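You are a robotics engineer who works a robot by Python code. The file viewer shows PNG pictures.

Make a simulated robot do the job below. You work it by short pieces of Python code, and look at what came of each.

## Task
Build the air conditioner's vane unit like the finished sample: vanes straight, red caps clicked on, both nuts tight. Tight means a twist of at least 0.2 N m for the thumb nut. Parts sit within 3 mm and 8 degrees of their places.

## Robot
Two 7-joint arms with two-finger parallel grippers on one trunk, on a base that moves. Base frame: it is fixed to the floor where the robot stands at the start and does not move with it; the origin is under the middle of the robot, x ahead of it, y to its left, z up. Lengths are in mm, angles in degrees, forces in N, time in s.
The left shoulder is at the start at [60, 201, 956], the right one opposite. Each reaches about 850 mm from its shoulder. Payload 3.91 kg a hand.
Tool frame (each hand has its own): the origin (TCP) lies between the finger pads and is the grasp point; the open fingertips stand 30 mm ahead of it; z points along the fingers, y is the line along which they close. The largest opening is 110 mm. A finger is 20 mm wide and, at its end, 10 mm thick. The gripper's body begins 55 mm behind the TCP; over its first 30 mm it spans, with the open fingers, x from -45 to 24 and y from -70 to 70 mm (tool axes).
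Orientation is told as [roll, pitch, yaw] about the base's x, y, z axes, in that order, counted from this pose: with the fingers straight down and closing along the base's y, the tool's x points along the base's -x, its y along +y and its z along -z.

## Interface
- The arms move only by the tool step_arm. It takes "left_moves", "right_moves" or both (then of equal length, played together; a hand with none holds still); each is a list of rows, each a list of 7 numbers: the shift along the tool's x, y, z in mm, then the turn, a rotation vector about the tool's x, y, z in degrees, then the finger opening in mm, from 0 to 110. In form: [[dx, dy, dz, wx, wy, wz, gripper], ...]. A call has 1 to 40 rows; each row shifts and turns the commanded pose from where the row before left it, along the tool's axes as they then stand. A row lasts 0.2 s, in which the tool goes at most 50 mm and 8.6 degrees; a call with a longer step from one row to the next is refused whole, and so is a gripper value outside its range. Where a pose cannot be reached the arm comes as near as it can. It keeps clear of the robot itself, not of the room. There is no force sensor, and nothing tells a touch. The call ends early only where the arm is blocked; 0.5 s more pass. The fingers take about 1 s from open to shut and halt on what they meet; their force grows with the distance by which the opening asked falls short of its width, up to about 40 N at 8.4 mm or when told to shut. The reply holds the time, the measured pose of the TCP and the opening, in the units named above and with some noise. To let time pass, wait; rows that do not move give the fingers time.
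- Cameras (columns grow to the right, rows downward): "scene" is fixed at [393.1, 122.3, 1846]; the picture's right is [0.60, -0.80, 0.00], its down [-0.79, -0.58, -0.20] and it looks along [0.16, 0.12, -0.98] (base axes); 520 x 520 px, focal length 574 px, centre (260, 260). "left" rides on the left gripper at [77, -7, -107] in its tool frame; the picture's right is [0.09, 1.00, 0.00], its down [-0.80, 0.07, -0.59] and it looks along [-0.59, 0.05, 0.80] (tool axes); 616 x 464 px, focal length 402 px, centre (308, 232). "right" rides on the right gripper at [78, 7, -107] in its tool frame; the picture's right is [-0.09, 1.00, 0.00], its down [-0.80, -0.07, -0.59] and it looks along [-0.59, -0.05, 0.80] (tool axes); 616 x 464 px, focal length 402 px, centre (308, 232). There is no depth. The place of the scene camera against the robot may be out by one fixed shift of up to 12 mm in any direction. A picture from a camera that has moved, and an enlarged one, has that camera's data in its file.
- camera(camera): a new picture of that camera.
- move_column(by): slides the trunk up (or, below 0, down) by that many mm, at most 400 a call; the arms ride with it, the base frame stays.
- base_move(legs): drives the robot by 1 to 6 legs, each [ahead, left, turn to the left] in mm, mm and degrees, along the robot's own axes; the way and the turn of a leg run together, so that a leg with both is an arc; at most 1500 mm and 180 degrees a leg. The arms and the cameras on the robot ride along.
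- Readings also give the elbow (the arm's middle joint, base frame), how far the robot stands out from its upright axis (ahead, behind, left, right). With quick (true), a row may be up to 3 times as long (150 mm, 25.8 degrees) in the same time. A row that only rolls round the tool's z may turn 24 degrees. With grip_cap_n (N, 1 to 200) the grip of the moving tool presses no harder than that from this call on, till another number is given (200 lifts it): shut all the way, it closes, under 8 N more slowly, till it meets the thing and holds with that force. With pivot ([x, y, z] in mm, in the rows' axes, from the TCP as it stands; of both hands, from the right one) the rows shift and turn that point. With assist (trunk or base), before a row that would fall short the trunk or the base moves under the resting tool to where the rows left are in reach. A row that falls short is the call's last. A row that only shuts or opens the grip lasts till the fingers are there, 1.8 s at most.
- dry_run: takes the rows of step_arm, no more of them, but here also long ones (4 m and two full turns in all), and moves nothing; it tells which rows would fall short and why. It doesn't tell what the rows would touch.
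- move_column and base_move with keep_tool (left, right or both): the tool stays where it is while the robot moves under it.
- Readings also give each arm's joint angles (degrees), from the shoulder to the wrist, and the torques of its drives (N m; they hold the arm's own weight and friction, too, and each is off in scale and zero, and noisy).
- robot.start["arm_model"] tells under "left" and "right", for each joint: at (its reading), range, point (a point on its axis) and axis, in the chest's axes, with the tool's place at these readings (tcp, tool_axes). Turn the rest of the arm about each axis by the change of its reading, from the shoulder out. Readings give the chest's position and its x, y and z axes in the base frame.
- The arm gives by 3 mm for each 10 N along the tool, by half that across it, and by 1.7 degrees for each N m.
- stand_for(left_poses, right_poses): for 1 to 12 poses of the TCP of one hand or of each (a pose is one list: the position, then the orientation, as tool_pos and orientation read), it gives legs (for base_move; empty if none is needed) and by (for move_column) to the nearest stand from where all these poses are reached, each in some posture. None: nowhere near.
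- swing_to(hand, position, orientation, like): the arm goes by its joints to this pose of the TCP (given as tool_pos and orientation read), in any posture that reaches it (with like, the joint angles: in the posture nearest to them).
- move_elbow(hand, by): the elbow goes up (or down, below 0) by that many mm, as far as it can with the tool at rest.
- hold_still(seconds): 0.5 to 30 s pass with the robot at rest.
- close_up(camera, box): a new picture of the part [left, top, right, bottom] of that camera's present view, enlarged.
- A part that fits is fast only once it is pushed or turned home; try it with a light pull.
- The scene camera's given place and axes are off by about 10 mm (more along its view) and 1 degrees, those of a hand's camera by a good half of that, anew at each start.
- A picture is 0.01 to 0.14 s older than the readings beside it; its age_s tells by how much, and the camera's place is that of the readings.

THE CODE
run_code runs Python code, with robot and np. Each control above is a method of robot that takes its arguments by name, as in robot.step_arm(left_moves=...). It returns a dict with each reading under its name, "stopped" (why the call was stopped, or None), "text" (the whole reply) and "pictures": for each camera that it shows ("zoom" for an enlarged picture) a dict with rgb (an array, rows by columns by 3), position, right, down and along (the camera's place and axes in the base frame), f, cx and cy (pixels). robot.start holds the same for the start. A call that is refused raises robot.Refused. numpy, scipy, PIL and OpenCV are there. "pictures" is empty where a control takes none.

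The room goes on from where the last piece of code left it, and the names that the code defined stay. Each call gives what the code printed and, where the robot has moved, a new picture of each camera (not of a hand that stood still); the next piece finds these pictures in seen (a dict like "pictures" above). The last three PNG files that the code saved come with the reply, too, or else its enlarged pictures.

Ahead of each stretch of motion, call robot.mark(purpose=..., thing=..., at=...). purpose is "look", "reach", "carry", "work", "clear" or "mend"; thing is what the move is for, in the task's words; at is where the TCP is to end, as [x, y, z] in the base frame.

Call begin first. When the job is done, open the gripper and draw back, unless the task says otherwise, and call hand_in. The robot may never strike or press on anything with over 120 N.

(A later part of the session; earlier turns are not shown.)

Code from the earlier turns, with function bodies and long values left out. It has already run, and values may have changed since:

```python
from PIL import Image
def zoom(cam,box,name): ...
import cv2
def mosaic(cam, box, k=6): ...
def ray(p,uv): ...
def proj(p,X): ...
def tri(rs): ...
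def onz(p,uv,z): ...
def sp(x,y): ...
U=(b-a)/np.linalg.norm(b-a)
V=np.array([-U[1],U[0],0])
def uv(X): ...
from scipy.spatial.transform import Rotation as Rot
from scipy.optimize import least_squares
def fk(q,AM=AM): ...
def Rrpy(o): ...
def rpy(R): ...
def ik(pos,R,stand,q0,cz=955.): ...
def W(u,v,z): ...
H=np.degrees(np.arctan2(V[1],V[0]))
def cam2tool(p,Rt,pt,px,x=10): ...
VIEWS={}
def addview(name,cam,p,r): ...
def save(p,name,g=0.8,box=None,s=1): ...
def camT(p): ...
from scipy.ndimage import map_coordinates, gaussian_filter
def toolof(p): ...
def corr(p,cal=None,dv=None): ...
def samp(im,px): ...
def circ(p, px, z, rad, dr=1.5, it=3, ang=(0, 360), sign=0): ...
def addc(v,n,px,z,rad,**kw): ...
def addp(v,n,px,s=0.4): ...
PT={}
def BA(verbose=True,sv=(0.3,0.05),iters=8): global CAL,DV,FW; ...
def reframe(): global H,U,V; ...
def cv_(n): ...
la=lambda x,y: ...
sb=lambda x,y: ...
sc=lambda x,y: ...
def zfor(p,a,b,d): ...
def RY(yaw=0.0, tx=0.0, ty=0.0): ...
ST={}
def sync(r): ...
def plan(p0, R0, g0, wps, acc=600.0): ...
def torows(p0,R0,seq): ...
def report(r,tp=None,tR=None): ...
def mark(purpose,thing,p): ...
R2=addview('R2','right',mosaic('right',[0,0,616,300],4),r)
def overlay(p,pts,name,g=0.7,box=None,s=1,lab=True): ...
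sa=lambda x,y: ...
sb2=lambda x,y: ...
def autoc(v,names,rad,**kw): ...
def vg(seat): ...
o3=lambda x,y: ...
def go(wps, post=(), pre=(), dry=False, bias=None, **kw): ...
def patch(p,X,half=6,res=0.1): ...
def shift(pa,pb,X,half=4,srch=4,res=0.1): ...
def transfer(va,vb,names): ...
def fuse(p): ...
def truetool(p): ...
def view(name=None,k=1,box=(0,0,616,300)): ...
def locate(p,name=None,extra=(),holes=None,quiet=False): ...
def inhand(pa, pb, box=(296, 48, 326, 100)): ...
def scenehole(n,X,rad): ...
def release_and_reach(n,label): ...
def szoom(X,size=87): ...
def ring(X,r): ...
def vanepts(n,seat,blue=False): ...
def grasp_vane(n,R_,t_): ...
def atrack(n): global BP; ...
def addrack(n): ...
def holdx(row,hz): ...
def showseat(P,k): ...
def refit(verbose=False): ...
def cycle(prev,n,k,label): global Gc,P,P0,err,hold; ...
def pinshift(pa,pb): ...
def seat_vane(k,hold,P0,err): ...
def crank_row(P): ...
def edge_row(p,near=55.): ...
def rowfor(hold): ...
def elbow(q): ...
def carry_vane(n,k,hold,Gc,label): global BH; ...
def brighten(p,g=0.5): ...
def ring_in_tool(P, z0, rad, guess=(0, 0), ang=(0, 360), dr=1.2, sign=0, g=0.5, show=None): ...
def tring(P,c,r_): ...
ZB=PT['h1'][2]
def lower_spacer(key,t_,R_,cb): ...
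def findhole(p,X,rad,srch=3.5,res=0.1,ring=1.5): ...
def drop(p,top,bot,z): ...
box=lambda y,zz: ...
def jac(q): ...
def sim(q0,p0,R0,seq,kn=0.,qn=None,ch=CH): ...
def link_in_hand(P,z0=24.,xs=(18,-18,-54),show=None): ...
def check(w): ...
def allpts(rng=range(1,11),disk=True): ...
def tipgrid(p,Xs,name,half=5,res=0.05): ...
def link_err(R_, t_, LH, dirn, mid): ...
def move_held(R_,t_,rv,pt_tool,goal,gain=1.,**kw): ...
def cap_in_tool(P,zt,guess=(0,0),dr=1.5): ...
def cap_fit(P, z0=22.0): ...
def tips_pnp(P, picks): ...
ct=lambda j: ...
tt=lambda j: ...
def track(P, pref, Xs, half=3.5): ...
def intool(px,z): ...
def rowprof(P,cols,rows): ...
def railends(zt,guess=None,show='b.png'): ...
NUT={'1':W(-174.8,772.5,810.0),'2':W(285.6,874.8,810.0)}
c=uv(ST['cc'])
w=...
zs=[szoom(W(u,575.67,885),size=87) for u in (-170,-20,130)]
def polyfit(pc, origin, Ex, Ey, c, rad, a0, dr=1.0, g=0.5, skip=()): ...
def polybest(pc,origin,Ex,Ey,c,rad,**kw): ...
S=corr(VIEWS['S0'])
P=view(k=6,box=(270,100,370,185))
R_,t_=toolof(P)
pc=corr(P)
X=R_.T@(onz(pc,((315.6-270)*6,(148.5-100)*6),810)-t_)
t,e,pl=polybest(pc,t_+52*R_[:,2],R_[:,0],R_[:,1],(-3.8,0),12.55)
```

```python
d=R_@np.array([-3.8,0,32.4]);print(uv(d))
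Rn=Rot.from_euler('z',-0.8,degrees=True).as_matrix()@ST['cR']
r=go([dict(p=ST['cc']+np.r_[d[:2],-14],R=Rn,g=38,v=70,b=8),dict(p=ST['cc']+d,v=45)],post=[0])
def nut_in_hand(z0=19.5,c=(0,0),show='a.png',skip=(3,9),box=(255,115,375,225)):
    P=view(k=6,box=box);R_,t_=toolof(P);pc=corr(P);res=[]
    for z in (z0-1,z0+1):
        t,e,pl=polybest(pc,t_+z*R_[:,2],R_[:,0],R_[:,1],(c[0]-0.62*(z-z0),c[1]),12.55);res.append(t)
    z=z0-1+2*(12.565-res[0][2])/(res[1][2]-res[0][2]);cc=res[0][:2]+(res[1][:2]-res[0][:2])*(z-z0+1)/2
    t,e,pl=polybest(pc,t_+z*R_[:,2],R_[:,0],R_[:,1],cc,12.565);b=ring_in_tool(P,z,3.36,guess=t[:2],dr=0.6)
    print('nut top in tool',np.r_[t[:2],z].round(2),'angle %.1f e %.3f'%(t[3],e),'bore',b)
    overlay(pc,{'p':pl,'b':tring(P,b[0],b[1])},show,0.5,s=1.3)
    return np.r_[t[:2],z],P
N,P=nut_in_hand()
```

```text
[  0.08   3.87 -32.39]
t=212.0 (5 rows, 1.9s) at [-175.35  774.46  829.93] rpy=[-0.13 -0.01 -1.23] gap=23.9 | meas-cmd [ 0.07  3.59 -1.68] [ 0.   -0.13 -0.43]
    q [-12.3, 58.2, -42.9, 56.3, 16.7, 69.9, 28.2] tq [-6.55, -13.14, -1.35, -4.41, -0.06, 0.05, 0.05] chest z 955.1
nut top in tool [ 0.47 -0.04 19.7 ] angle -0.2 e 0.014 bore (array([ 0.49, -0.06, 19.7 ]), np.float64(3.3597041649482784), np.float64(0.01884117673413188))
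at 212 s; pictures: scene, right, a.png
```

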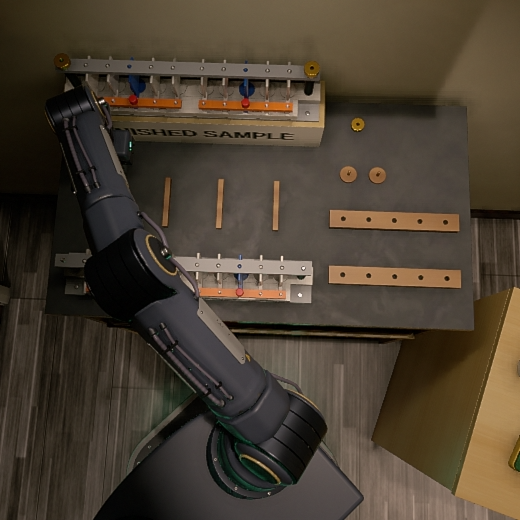

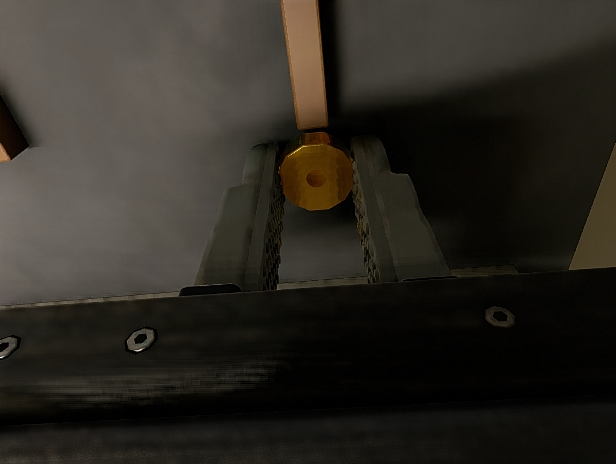

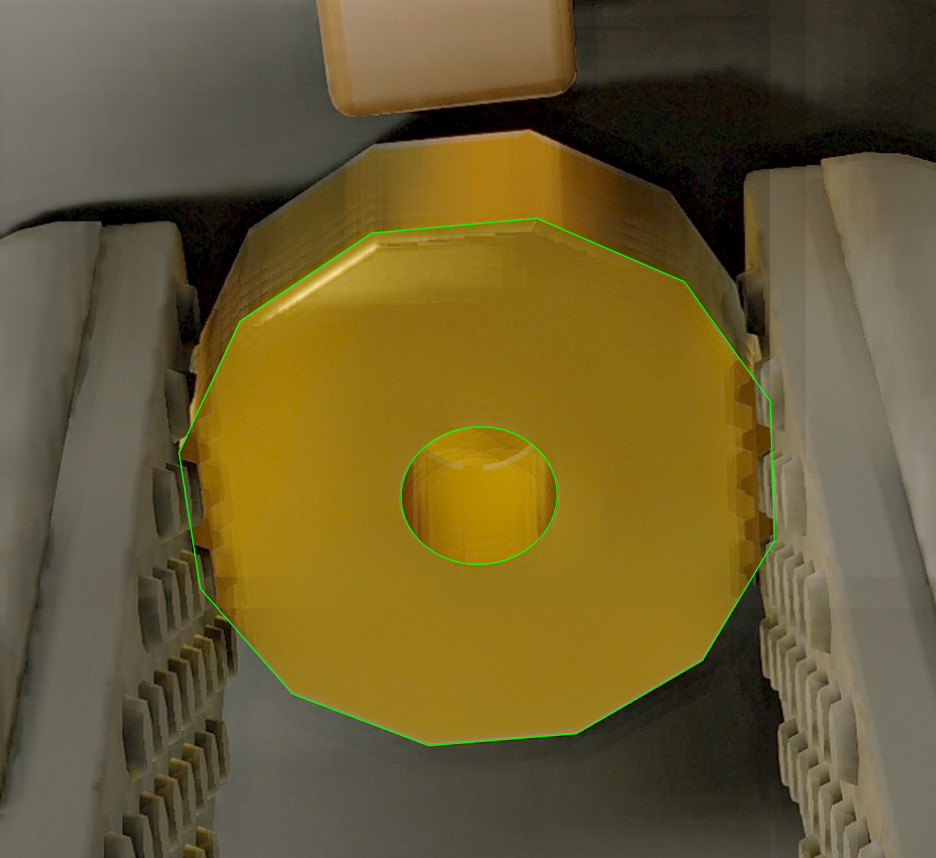

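```python
def plan2(wps):
    return plan(ST['cc'],ST['cR'],ST['g'],wps)
w=[dict(p=W(-176,764,885),v=120,b=30),
   dict(p=W(-200,672,962),R=RY(105),v=250,b=60),
   dict(p=W(-225.5,574.5,960),R=RY(215),v=250)]
seq=plan2(w);print(len(seq))
Q=sim(ST['r']['right_joint angles'],ST['cc'],ST['cR'],seq)
for s,q in zip(seq,Q[-len(seq):]):print(uv(s[0]).round(0),((rpy(s[1])[2]-H)%360).round(0),q.round(0))
check(w)
print(np.abs(np.array(torows(ST['cc'],ST['cR'],seq))).max(0))
```

```text
31
[-176.  769.  844.] 359.0 [-13.  57. -43.  56.  16.  71.  28.]
[-176.  766.  866.] 359.0 [-14.  56. -44.  55.  16.  74.  29.]
[-176.  763.  882.] 0.0 [-15.  54. -44.  55.  15.  75.  28.]
[-178.  758.  890.] 6.0 [-16.  53. -43.  55.  14.  76.  24.]
[-179.  751.  896.] 14.0 [-16.  52. -42.  57.  12.  76.  17.]
[-181.  744.  902.] 22.0 [-17.  51. -40.  58.  11.  76.  10.]
[-183.  737.  908.] 30.0 [-17.  49. -39.  59.   9.  76.   3.]
[-185.  730.  914.] 39.0 [-18.  48. -37.  60.   7.  76.  -4.]
[-187.  723.  920.] 47.0 [-19.  47. -36.  60.   5.  76. -10.]
[-189.  715.  926.] 55.0 [-19.  46. -34.  61.   4.  76. -17.]
[-191.  708.  932.] 63.0 [-19.  45. -33.  62.   2.  77. -24.]
[-192.  701.  938.] 72.0 [-20.  43. -31.  63.   1.  77. -30.]
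[-194.  694.  944.] 80.0 [-20.  42. -29.  63.  -1.  77. -37.]
[-196.  687.  950.] 88.0 [-20.  41. -28.  64.  -2.  78. -44.]
[-198.  680.  956.] 96.0 [-21.  40. -26.  64.  -4.  78. -50.]
[-200.  673.  960.] 104.0 [-21.  40. -24.  65.  -5.  79. -57.]
[-202.  666.  962.] 112.0 [-21.  39. -23.  66.  -6.  79. -63.]
[-203.  659.  962.] 120.0 [-21.  38. -21.  67.  -7.  78. -70.]
[-205.  651.  962.] 128.0 [-21.  38. -19.  68.  -9.  78. -76.]
[-207.  644.  961.] 137.0 [-21.  37. -18.  69. -10.  78. -83.]
[-209.  637.  961.] 145.0 [-20.  37. -16.  70. -11.  77. -90.]
[-211.  629.  961.] 153.0 [-20.  36. -14.  71. -12.  77. -96.]
[-213.  622.  961.] 161.0 [ -20.   36.  -12.   72.  -13.   77. -103.]
[-215.  615.  961.] 169.0 [ -20.   35.  -10.   73.  -14.   77. -110.]
[-217.  608.  961.] 178.0 [ -20.   35.   -9.   74.  -15.   77. -116.]
[-219.  600.  961.] 186.0 [ -19.   35.   -7.   75.  -16.   76. -123.]
[-221.  593.  960.] 194.0 [ -19.   34.   -5.   75.  -17.   76. -129.]
[-223.  586.  960.] 202.0 [ -19.   34.   -3.   76.  -18.   76. -136.]
[-224.  580.  960.] 209.0 [ -19.   34.   -2.   77.  -19.   76. -142.]
[-225.  576.  960.] 214.0 [ -18.   34.   -1.   77.  -19.   76. -145.]
[-225.  574.  960.] 215.0 [ -18.   34.   -1.   77.  -19.   76. -146.]
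31 rows; end [ -18.   34.   -1.   77.  -19.   76. -146.] max/row [1.1 1.7 1.8 1.1 1.7 2.5 6.9] min elbow z 1144
31 every row is in reach
[ 7.52  7.38 22.39  0.    0.    8.23  0.  ]
at 212 s; pictures: scene
```

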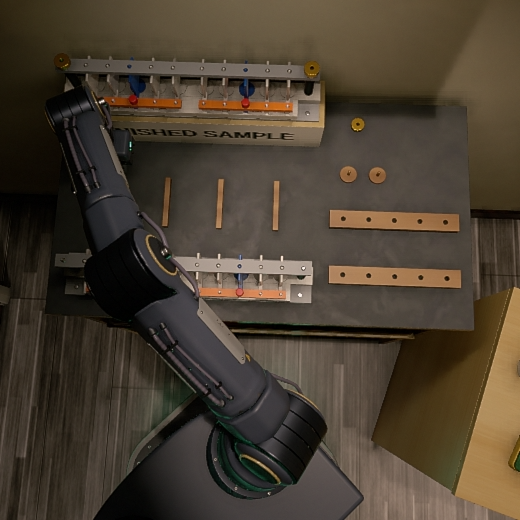

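```python
w=[dict(p=W(-176,764,885),v=120,b=30),
   dict(p=W(-200,672,962),R=RY(108),v=250,b=60),
   dict(p=W(-225.5,574.5,960),R=RY(222),v=250)]
mark('carry','left thumb nut',W(-224.6,575.67,920))
r=go(w);print(r['text'].split('\n')[11])
P=view(k=3,box=(120,0,520,290));pc=corr(P)
pts={'stud':W(-224.62,575.65,891.7)}
for j in range(1,5):pts['t%d'%j]=W(-188.62+36*(j-1),575.67,886.0)
overlay(pc,pts,'a.png',0.6)
```

```text
t=218.8 (32 rows, 6.8s) at [-224.87  574.65  958.79] rpy=[  -0.     -0.06 -138.14] gap=23.9 | meas-cmd [ 0.63  0.15 -1.21] [-0.05 -0.04 -0.14]
    q [-16.7, 33.4, 2.3, 77.7, -20.9, 76.4, -152.3] tq [-5.16, -10.3, 2.22, -4.49, -0.1, -0.08, 0.07] chest z 955.0
right_joint torques: [-5.16, -10.3, 2.22, -4.49, -0.1, -0.08, 0.07]
at 219 s; pictures: scene, right, a.png
```

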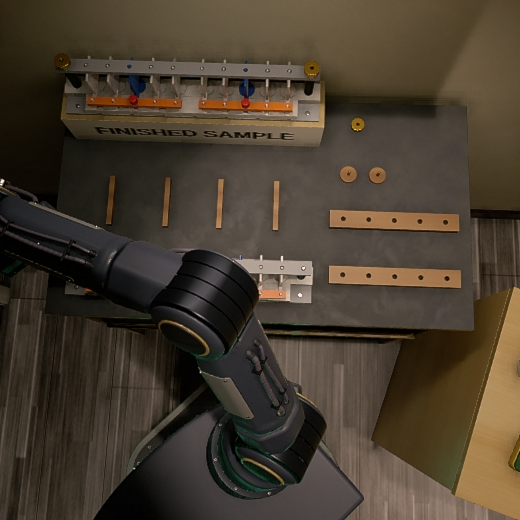

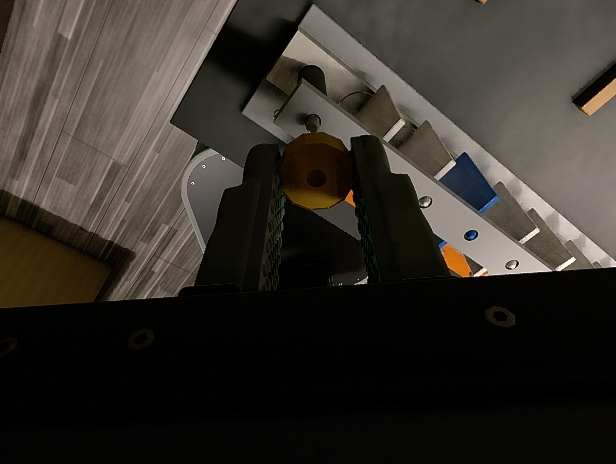

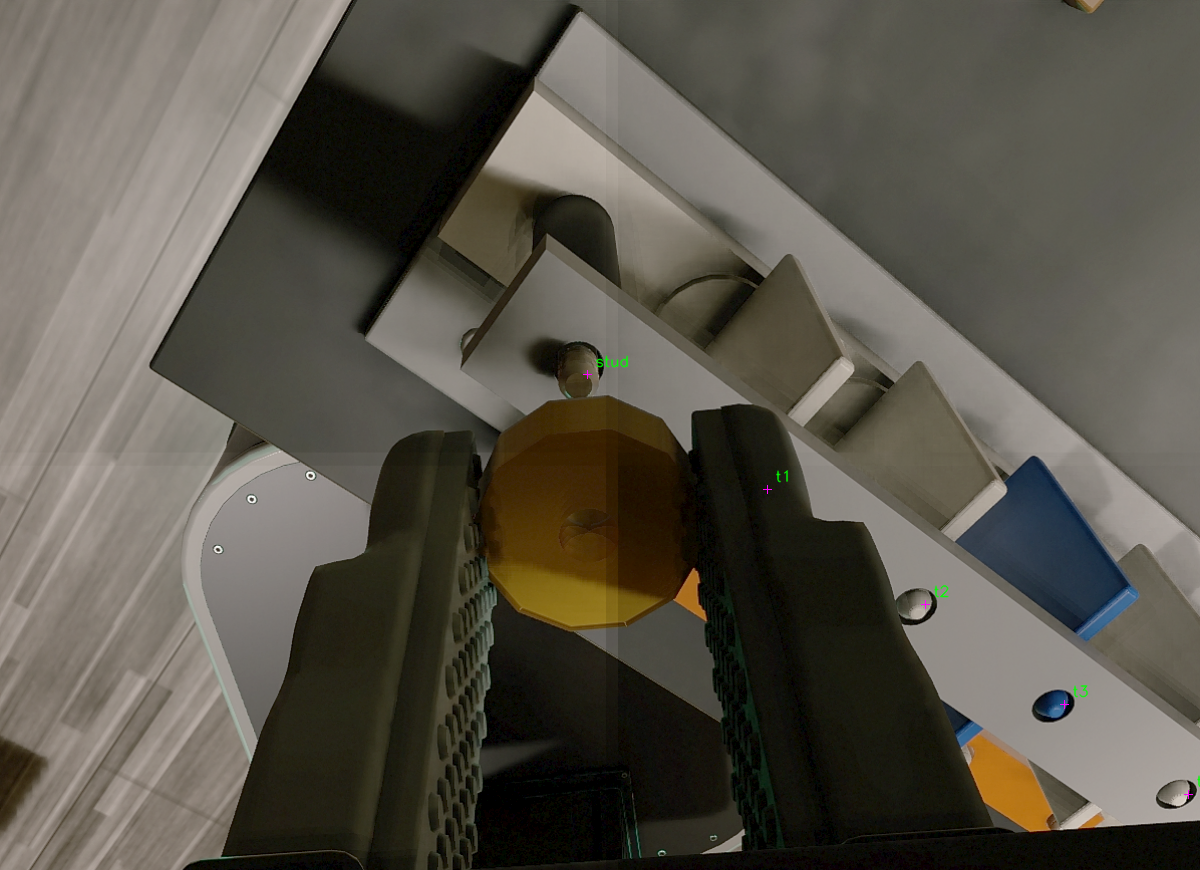

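```python
ZR=885.0;E=[]
for z,us in ((zs[0],(-188.62,)),(zs[1],(3.3,39.3)),(zs[2],(75.3,111.3,147.27))):
    for uu in us:
        q,r_,e,X=circ(z,proj(z,W(uu+0.3,576.2,ZR)),ZR,3.75,dr=0.5,it=3,sign=1);print(uu,uv(X),r_,e);E.append((uu,*uv(X)[:2]))
E=np.array(E);pv=np.polyfit(E[:,0],E[:,2],1);du=np.mean(E[:,1]-E[:,0]);print(pv,du)
UH=[-224.62,-188.62,-152.63,-116.64,-80.65,-44.66,3.31,39.3,75.29,111.28,147.27,183.27]
for i,uu in enumerate(UH):PT['q%d'%i]=W(uu+du,np.polyval(pv,uu),ZR)
P=view(k=6,box=(240,70,530,280));pc=corr(P)
stp=circ(pc,np.array([(579/3+120-240)*6,(385/3-70)*6]),891.7,2.1,dr=0.5,it=2);print('stud',stp[:3],uv(stp[3]))
sh=stp[3]-W(-224.62,575.65,891.7)
ex={'stud':(W(-224.62,575.65,891.7),stp[0])};pts={'s':ring(stp[3],stp[1])}
for i in (2,3,4):
    q,r_,e,X=circ(brighten(pc,0.5),proj(pc,PT['q%d'%i]+sh),ZR,3.75,dr=0.7,it=3,sign=1);print(i,uv(X-PT['q%d'%i]),r_,e);ex['q%d'%i]=(PT['q%d'%i],q);pts[i]=ring(X,r_)
R_,t_=tips_pnp(P,ex)
overlay(pc,pts,'a.png',0.5,s=0.8)
```

```text
-188.62 [-188.24  575.54  885.  ] 3.77213254733792 0.03828780993020109
3.3 [  3.51 575.85 885.  ] 3.7526831500333886 0.039675013511052404
39.3 [ 39.47 575.9  885.  ] 3.746425493352498 0.03506954386275907
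75.3 [ 75.41 576.01 885.  ] 3.7283869688698426 0.03582921754645696
111.3 [111.4  576.05 885.  ] 3.7582660846819684 0.034514610571531046
147.27 [147.35 576.1  885.  ] 3.76371381864142 0.03858765138244191
[  0.   575.86] 0.17588682913407103
stud (array([437.44, 352.05]), np.float64(1.9647643983151168), np.float64(0.00428211010157975)) [-224.53  573.46  891.7 ]
2 [-0.49 -1.69  0.  ] 3.7501264821324023 0.035541252592050876
3 [-0.66 -1.73  0.  ] 3.751592283141168 0.0032996887159684185
4 [-0.83 -1.73  0.  ] 3.7558550505301036 0.002216105795515011
loc _stud:1.9 _q2:0.8 _q3:0.4 _q4:0.2 
    true [-225.23  577.32  960.3 ] [   0.09    0.01 -138.25] true-cmd [0.27 2.82 0.3 ] [ 0.07 -0.05 -0.25]
at 219 s; pictures: a.png
```

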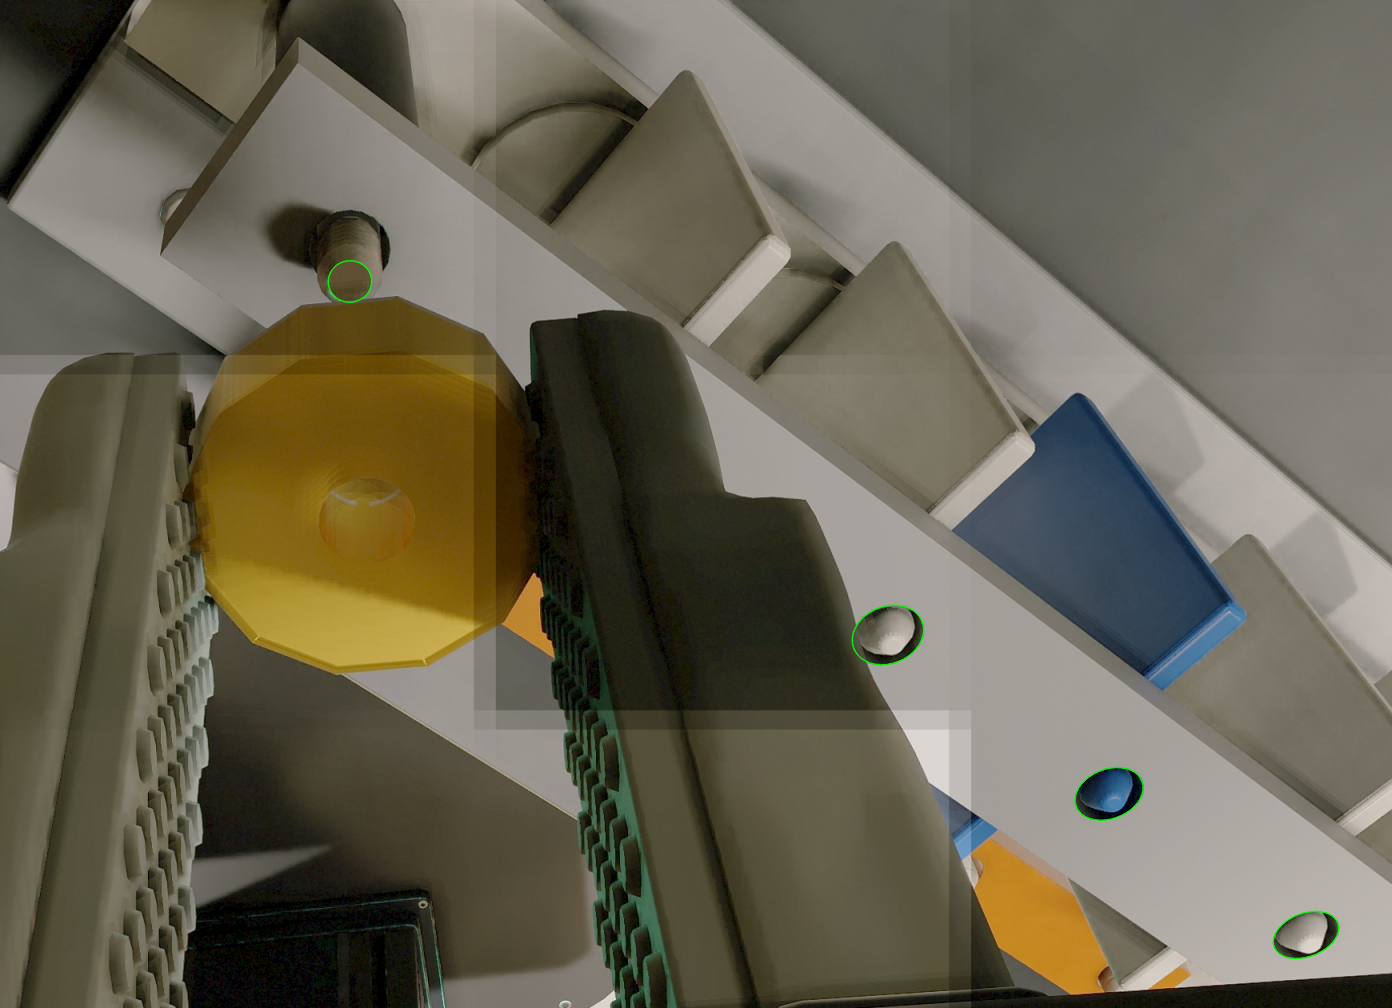

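```python
pf=corr(P,None,P['dv'])
for zt in (891.7,892.3):print(zt,uv(onz(pf,stp[0],zt)))
q,r_,e,X=circ(brighten(pf,0.5),proj(pf,PT['q0']),ZR,3.75,dr=0.4,it=2,sign=1,ang=(40,230));print('hole0',uv(X),r_,e,uv(PT['q0']))
def edgepts(pc,A,B,rng=6,n=14):
    im=gaussian_filter(brighten(pc,0.5)['rgb'].astype(np.float32),(1,1,0))
    a,b=proj(pc,A),proj(pc,B);d=(b-a)/np.linalg.norm(b-a);nn=np.array([-d[1],d[0]]);out=[]
    for s in np.linspace(0,1,n):
        Q=a+(b-a)*s+np.arange(-rng,rng,0.1)[:,None]*nn
        if Q.min()<2 or Q[:,0].max()>im.shape[1]-3 or Q[:,1].max()>im.shape[0]-3:continue
        g=np.linalg.norm(np.gradient(gaussian_filter(samp(im,Q[None])[0],(8,0)),axis=0),axis=1);out.append(Q[g.argmax()])
    return np.array(out)
def regseg(pc,pa,pb,z,rng=5):
    A,B=onz(pc,pa,z),onz(pc,pb,z);E=np.array([onz(pc,q,z) for q in edgepts(pc,A,B,rng)])
    s=np.linspace(0,1,len(E));d=(B-A)/np.linalg.norm(B-A);nn=np.cross(d,[0,0,1]);off=(E-A)@nn
    t=least_squares(lambda t:off-t[0]-t[1]*s,[0,0],loss='cauchy',f_scale=0.05).x
    A,B=A+t[0]*nn,B+(t[0]+t[1])*nn;print(uv(A),uv(B),np.median(abs(off-t[0]-t[1]*s)).round(3));return A,B
SEG={'far':regseg(pf,np.array([310,71])/0.8,np.array([640,307])/0.8,ZR),
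     'end':regseg(pf,np.array([290,73])/0.8,np.array([168,244])/0.8,ZR),
     'near':regseg(pf,np.array([168,260])/0.8,np.array([255,318])/0.8,ZR),
     'far2':regseg(pf,np.array([780,405])/0.8,np.array([1340,822])/0.8,ZR)}
overlay(pf,{k:np.array(v) for k,v in SEG.items()}|{'h':ring(X,r_)},'a.png',0.5,s=0.8)
R1,t1=R_,t_
N,Pn=nut_in_hand(19.7,(0.47,0),show='b.png')
print('nut bottom',uv(t1+R1@np.array([N[0],N[1],N[2]+12.7])))
```

```text
891.7 [-224.44  575.37  891.7 ]
892.3 [-224.6   575.56  892.3 ]
hole0 [-224.63  575.86  885.  ] 3.636838019880483 0.04585246787152486 [-224.44  575.48  885.  ]
[-237.29  586.54  885.  ] [-198.91  587.35  885.  ] 0.055
[-238.57  585.53  885.  ] [-238.56  566.07  885.  ] 0.003
[-237.74  564.67  885.  ] [-227.83  564.72  885.  ] 0.021
[-180.92  588.52  885.  ] [-91.92 588.59 885.  ] 0.015
nut top in tool [ 0.37 -0.07 19.93] angle 29.6 e 0.026 bore (array([ 0.38, -0.04, 19.93]), np.float64(3.3893791286399195), np.float64(0.022252660733141028))
nut bottom [-225.49  577.59  927.67]
at 219 s; pictures: a.png, b.png
```

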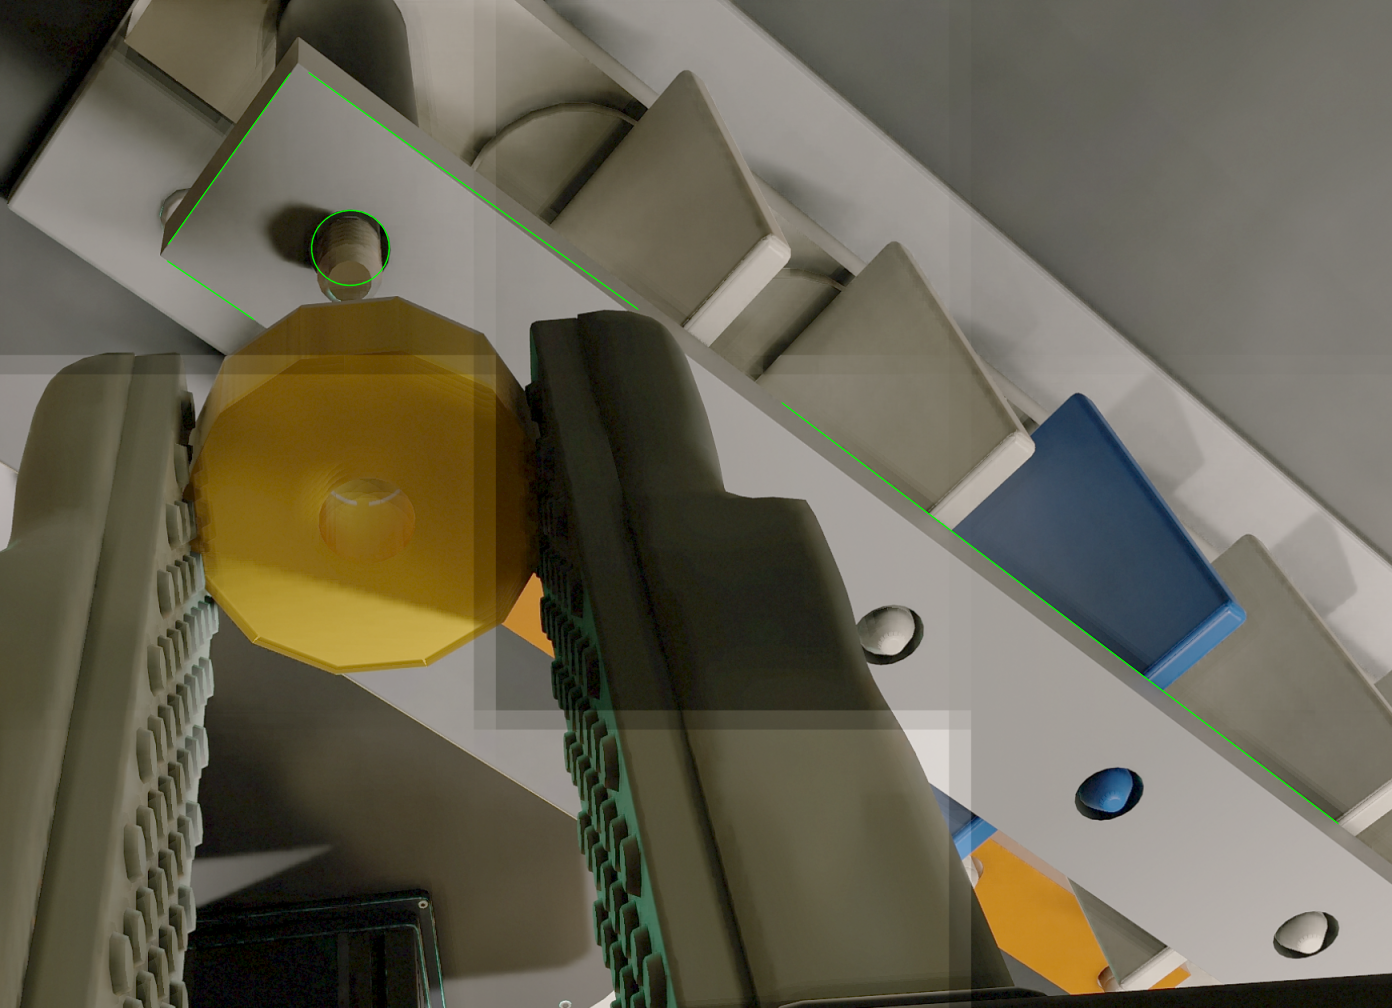

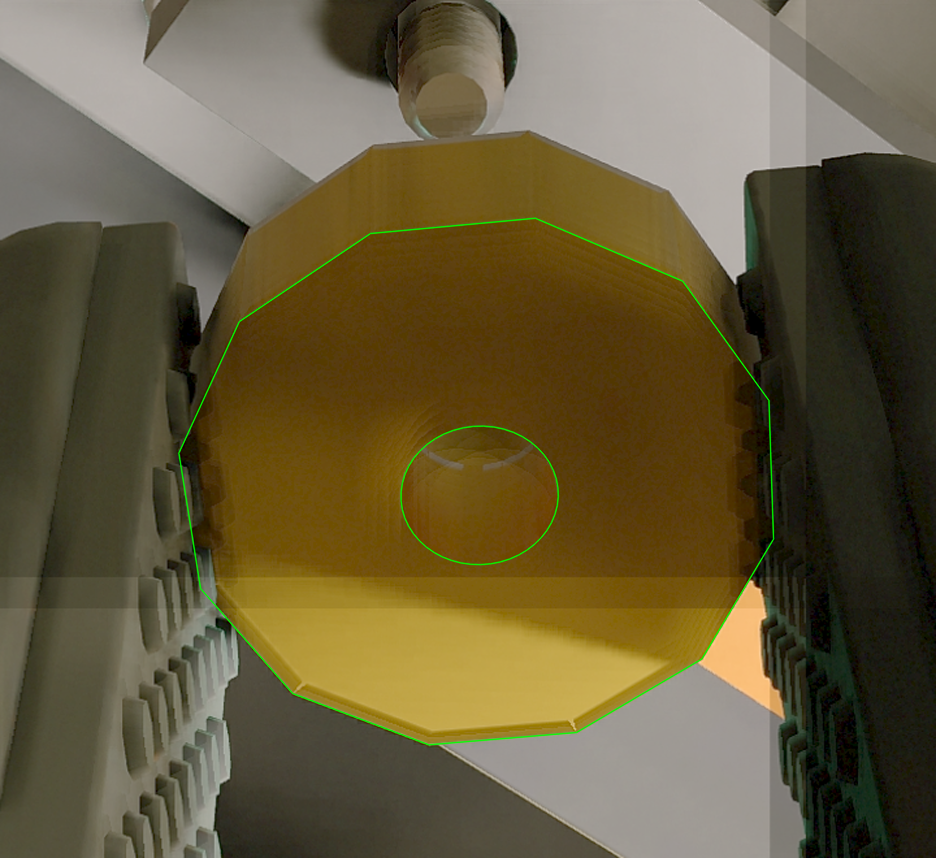

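```python
P=view(k=6,box=(230,0,530,280));sh_=np.array([(240-230)*6,70*6])
R1,t1=tips_pnp(P,{k:(X,q+sh_) for k,(X,q) in ex.items() if k!='stud'}|{'stud':(W(-224.62,575.65,892.2),ex['stud'][1]+sh_)})
pf=corr(P,None,P['dv']);a3=lambda x,y:np.array([(x/3+120-230)*6,y/3*6]);a6=lambda x,y:np.array([x,y])/0.8+sh_
SEG={'end':regseg(pf,a6(290,73),a6(168,244),ZR),'near':regseg(pf,a6(168,260),a6(255,318),ZR),
     'farb':regseg(pf,a6(308,46),a6(660,308),877.0),'farb2':regseg(pf,a6(780,401),a6(1340,822),877.0),
     'bend':regseg(pf,a3(531,97),a3(446,224),ZB),'bfar':regseg(pf,a3(545,97),a3(745,264),ZB)}
overlay(pf,{k:np.array(v) for k,v in SEG.items()},'a.png',0.5,s=0.7)
nb=np.array([0.45,-0.05,32.5]);print(uv(t1+R1@nb))
```

```text
loc _q2:0.6 _q3:0.3 _q4:0.2 _stud:1.2 
    true [-225.13  577.23  960.23] [   0.08    0.02 -138.23] true-cmd [0.37 2.73 0.23] [ 0.07 -0.05 -0.23]
[-238.5   585.46  885.  ] [-238.48  566.01  885.  ] 0.005
[-237.66  564.61  885.  ] [-227.76  564.66  885.  ] 0.019
[-237.31  586.58  877.  ] [-194.02  586.61  877.  ] 0.007
[-177.21  586.62  877.  ] [-83.86 586.7  877.  ] 0.01
[-245.6   590.51  817.31] [-245.64  562.51  817.31] 0.006
[-243.34  591.68  817.31] [-193.89  591.59  817.31] 0.008
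[-225.44  577.57  927.73]
at 219 s; pictures: a.png
```

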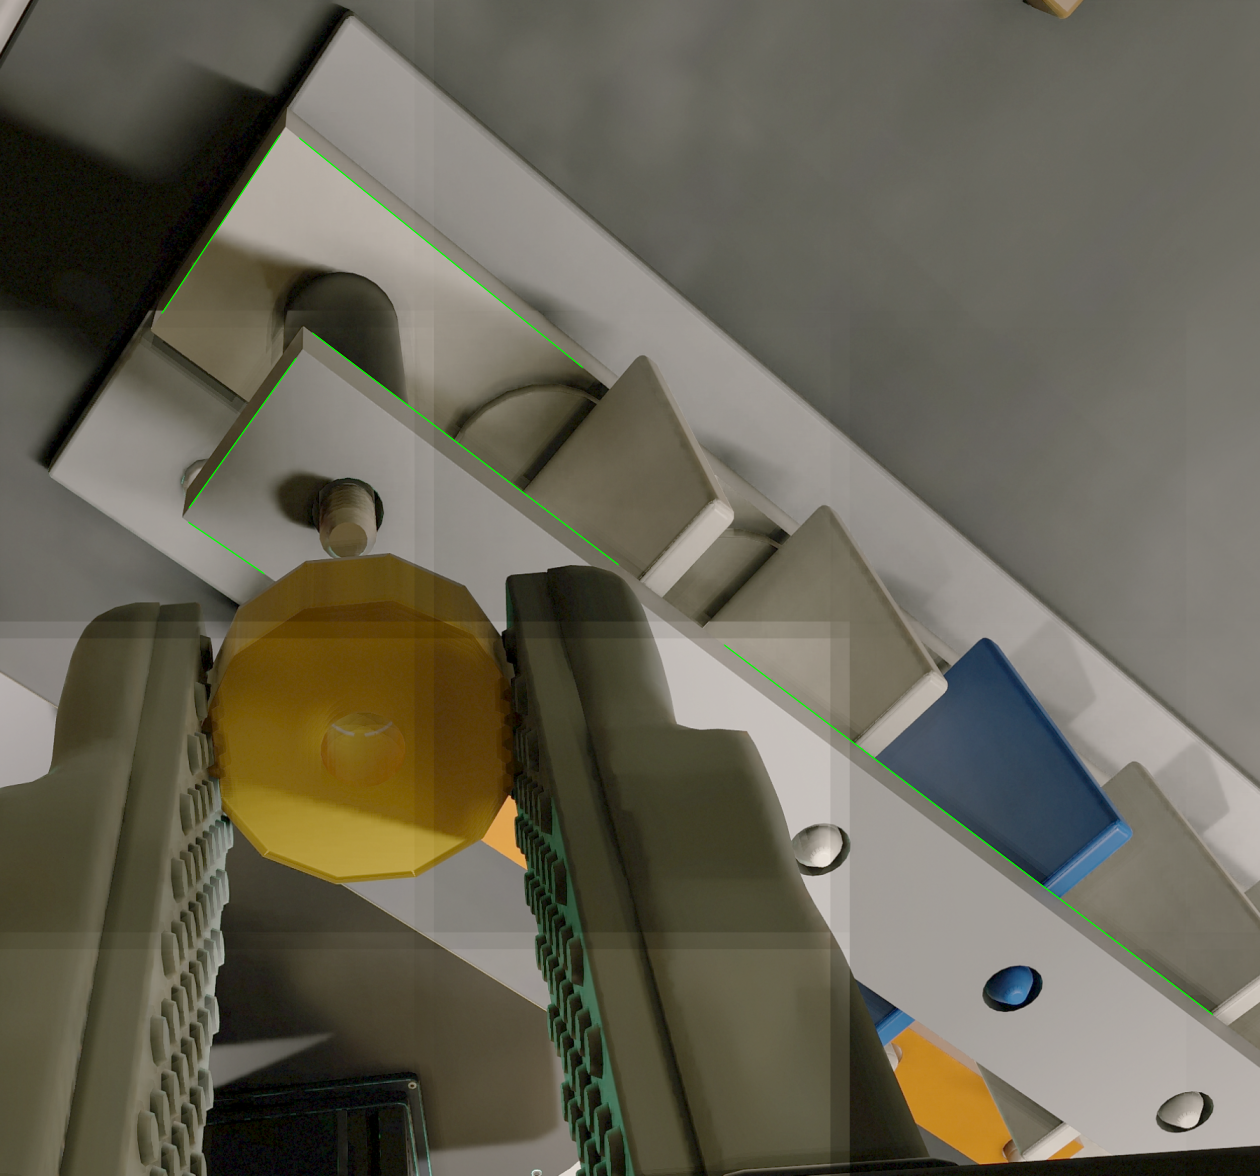

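```python
e=W(-224.6,575.62,895.3)-(t1+R1@nb);e[:2]*=0.85
r=go([dict(p=ST['cc']+np.r_[e[:2],-12],v=60,b=6),dict(p=ST['cc']+e,v=45)])
def segloc(P,SEG,d0=None,search=3.0,show='a.png',s=0.7,mask=None):
    # pose of the camera from straight edges
    pc0=corr(P);im=gaussian_filter(brighten(pc0,0.5)['rgb'].astype(np.float32),(1.5,1.5,0))
    G=np.sqrt((np.gradient(im,axis=0)**2+np.gradient(im,axis=1)**2).sum(2));G=np.minimum(G,6)[...,None]
    X=np.vstack([np.linspace(A,B,16) for A,B in SEG.values()]);nm=np.repeat(list(SEG),16)
    def vis(q):
        ok=(q[:,0]>8)&(q[:,1]>8)&(q[:,0]<im.shape[1]-9)&(q[:,1]<im.shape[0]-9)
        if mask is not None:ok&=~mask(q/(P['f']/402.1)+[308-P['cx']/(P['f']/402.1),232-P['cy']/(P['f']/402.1)])
        return ok
    ok=vis(proj(pc0,X));X,nm=X[ok],nm[ok];best=[]
    for dz in np.arange(-2.5,2.6,0.5):
        for dx in np.arange(-search,search+.01,0.15):
            for dy in np.arange(-search,search+.01,0.15):
                q=proj(pc0,X-[dx,dy,dz]).round().astype(int);best.append((G[np.clip(q[:,1],0,G.shape[0]-1),np.clip(q[:,0],0,G.shape[1]-1),0].mean(),dx,dy,dz))
    b=max(best);d=np.r_[b[1:],0,0,0]
    for rng in (5,3.5):
        pc=corr(P,None,d);ob=[]
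        for k,(A,B) in SEG.items():
            Xs=X[nm==k]
            if len(Xs)>=3:ob.append((A,B,edgepts(pc,Xs[0],Xs[-1],rng,len(Xs))))
        def f(d):
            q=corr(P,None,d);o=[]
            for A,B,E in ob:
                a,b_=proj(q,A),proj(q,B);t=(b_-a)/np.linalg.norm(b_-a);o.append(((E-a)@[-t[1],t[0]])/1.2)
            return np.r_[np.concatenate(o),d/np.repeat((1.5,0.12),3)]
        sol=least_squares(f,d,loss='cauchy',f_scale=1.5);d=sol.x
    pc=corr(P,None,d);P['dv']=d;R_,t_=truetool(pc)
    print('edges n=%d med %.2f px; true'%(len(sol.fun)-6,np.median(abs(sol.fun[:-6]))*1.2),uv(t_),rpy(R_)-[0,0,H],'true-cmd',uv(t_-P['cc']))
    overlay(pc,{k:np.array([X[nm==k][0],X[nm==k][-1]]) for k in SEG if (nm==k).sum()>=3},show,0.5,s=s)
    return R_,t_
from matplotlib.path import Path as MP
HAND=MP([(176,292),(196,283),(222,186),(240,180),(246,140),(280,138),(300,128),(330,126),(348,134),(384,132),(394,168),(414,170),(456,278),(616,262),(616,464),(0,464),(0,302)])
hm=lambda q:HAND.contains_points(q)
P=view(k=6,box=(230,0,530,280));R2,t2=segloc(P,SEG,mask=hm);print('nut bottom',uv(t2+R2@nb))
```

```text
t=220.0 (4 rows, 1.2s) at [-224.33  572.81  925.97] rpy=[   0.      0.02 -138.26] gap=23.9 | meas-cmd [ 0.45 -0.03 -1.6 ] [ 0.02  0.01 -0.26]
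    q [-16.9, 35.0, 0.1, 81.6, -20.4, 70.6, -152.1] tq [-4.68, -10.03, 2.18, -4.66, -0.11, 0.0, 0.02] chest z 955.9
Traceback (most recent call last):
  File "code106", line 34, in <module>
    from matplotlib.path import Path as MP
ModuleNotFoundError: No module named 'matplotlib'
at 220 s; pictures: scene, right
```

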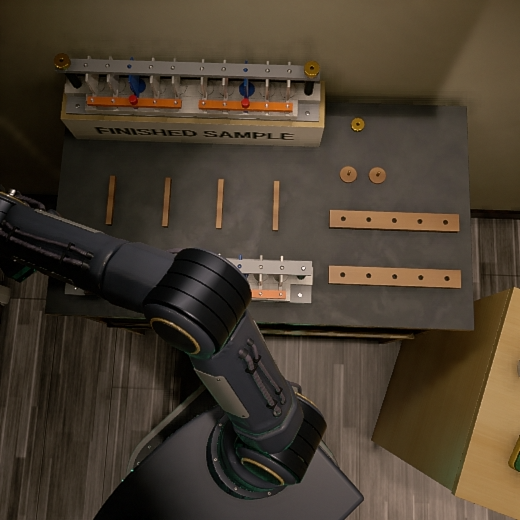

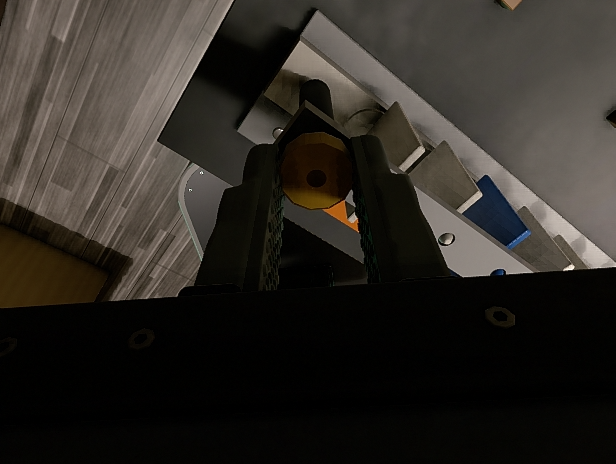

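```python
HAND=np.array([(176,292),(196,283),(222,186),(240,180),(246,140),(280,138),(300,128),(330,126),(348,134),(384,132),(394,168),(414,170),(456,278),(616,262),(616,464),(0,464),(0,302)],np.float32)
hm=lambda q:np.array([cv2.pointPolygonTest(HAND,(float(a),float(b)),False)>=0 for a,b in q])
P=view(k=6,box=(230,0,530,280));R2,t2=segloc(P,SEG,mask=hm);print('nut bottom',uv(t2+R2@nb))
pf=corr(P,None,P['dv']);q,r_,e,X=circ(brighten(pf,0.5),proj(pf,PT['q2']),ZR,3.75,dr=0.7,it=3,sign=1);print(uv(X-PT['q2']),r_,e)
```

```text
edges n=67 med 0.11 px; true [-225.27  575.06  926.79] [   0.03    0.1  -138.32] true-cmd [-0.49  2.22 -0.78]
nut bottom [-225.63  575.42  894.29]
[-0.38  0.12  0.  ] 3.765300499839016 0.0023546250695822835
at 220 s; pictures: a.png
```

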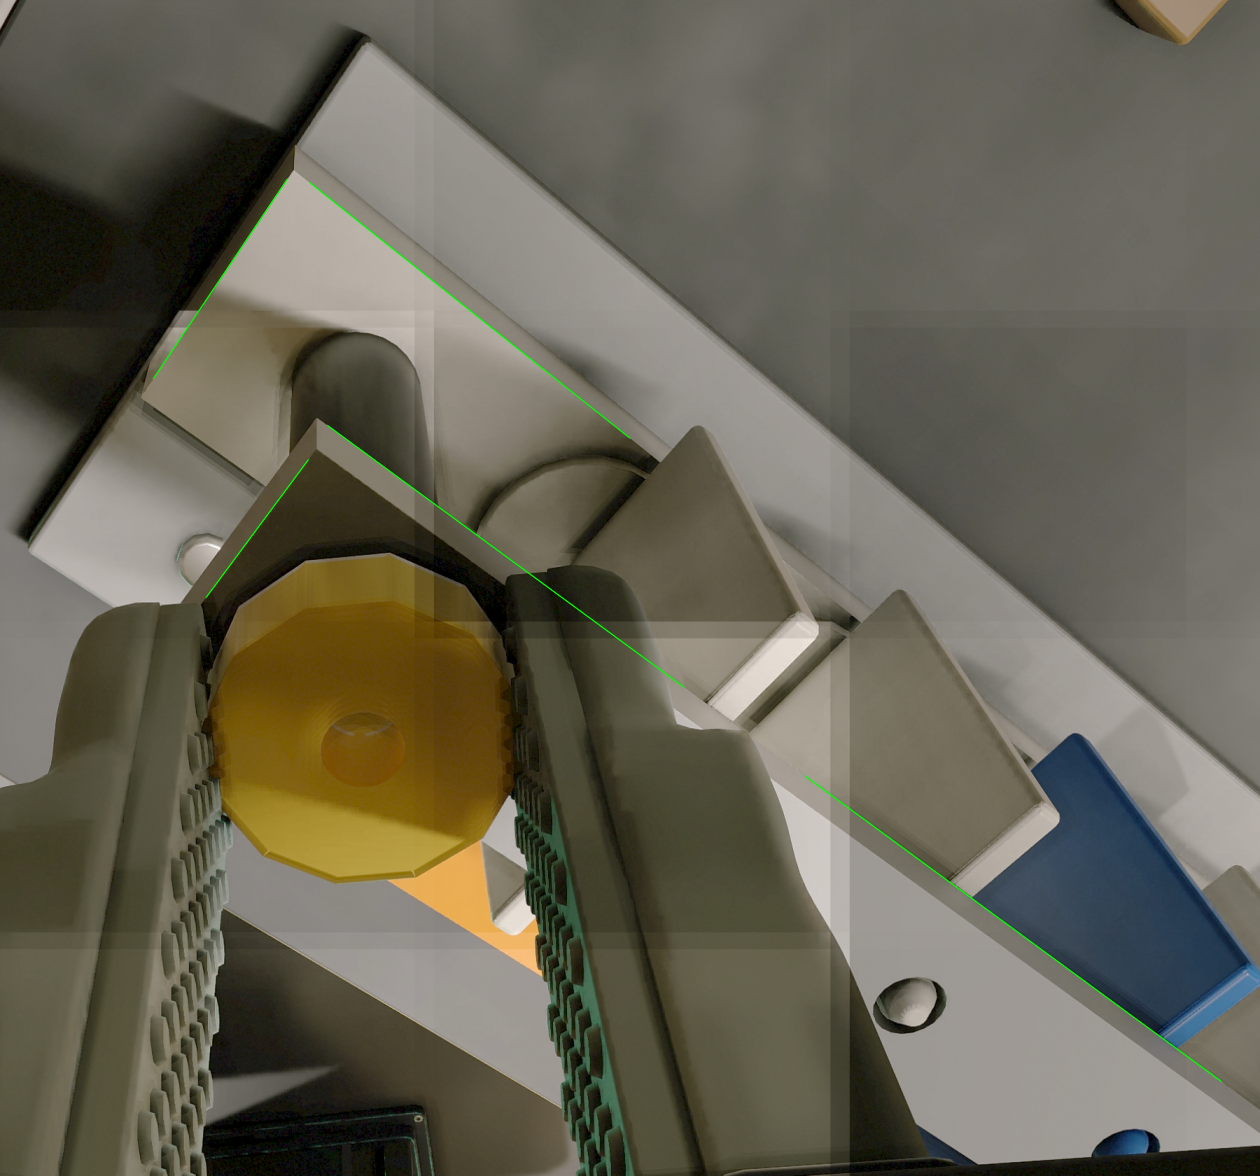

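```python
p1=ST['cc']+0.85*U+0.15*V
r=go([dict(p=p1-[0,0,0.6],v=8),dict(p=p1-[0,0,6.0],v=10)])
P=view(k=6,box=(230,0,530,280));R2,t2=segloc(P,SEG,mask=hm);print('nut bottom',uv(t2+R2@nb))
N,Pn=nut_in_hand(19.7,(0.47,0),show='b.png')
```

```text
t=221.1 (4 rows, 1.1s) at [-223.04  573.97  920.26] rpy=[  -0.11   -0.04 -138.39] gap=23.5 | meas-cmd [ 0.9   0.98 -1.31] [-0.1   0.06 -0.39]
    q [-16.6, 35.2, 0.0, 82.1, -20.4, 69.8, -152.0] tq [-3.73, -10.47, 1.2, -4.27, -0.34, -0.03, -0.06] chest z 955.9
edges n=61 med 0.10 px; true [-224.46  575.6   921.53] [  -0.07    0.04 -138.5 ] true-cmd [-0.53  2.61 -0.05]
nut bottom [-224.84  575.89  889.03]
nut top in tool [-0.12 -0.06 20.27] angle 24.7 e 0.015 bore (array([-0.14, -0.04, 20.27]), np.float64(3.380802427838769), np.float64(0.01720528848074787))
at 221 s; pictures: scene, right, a.png, b.png
```

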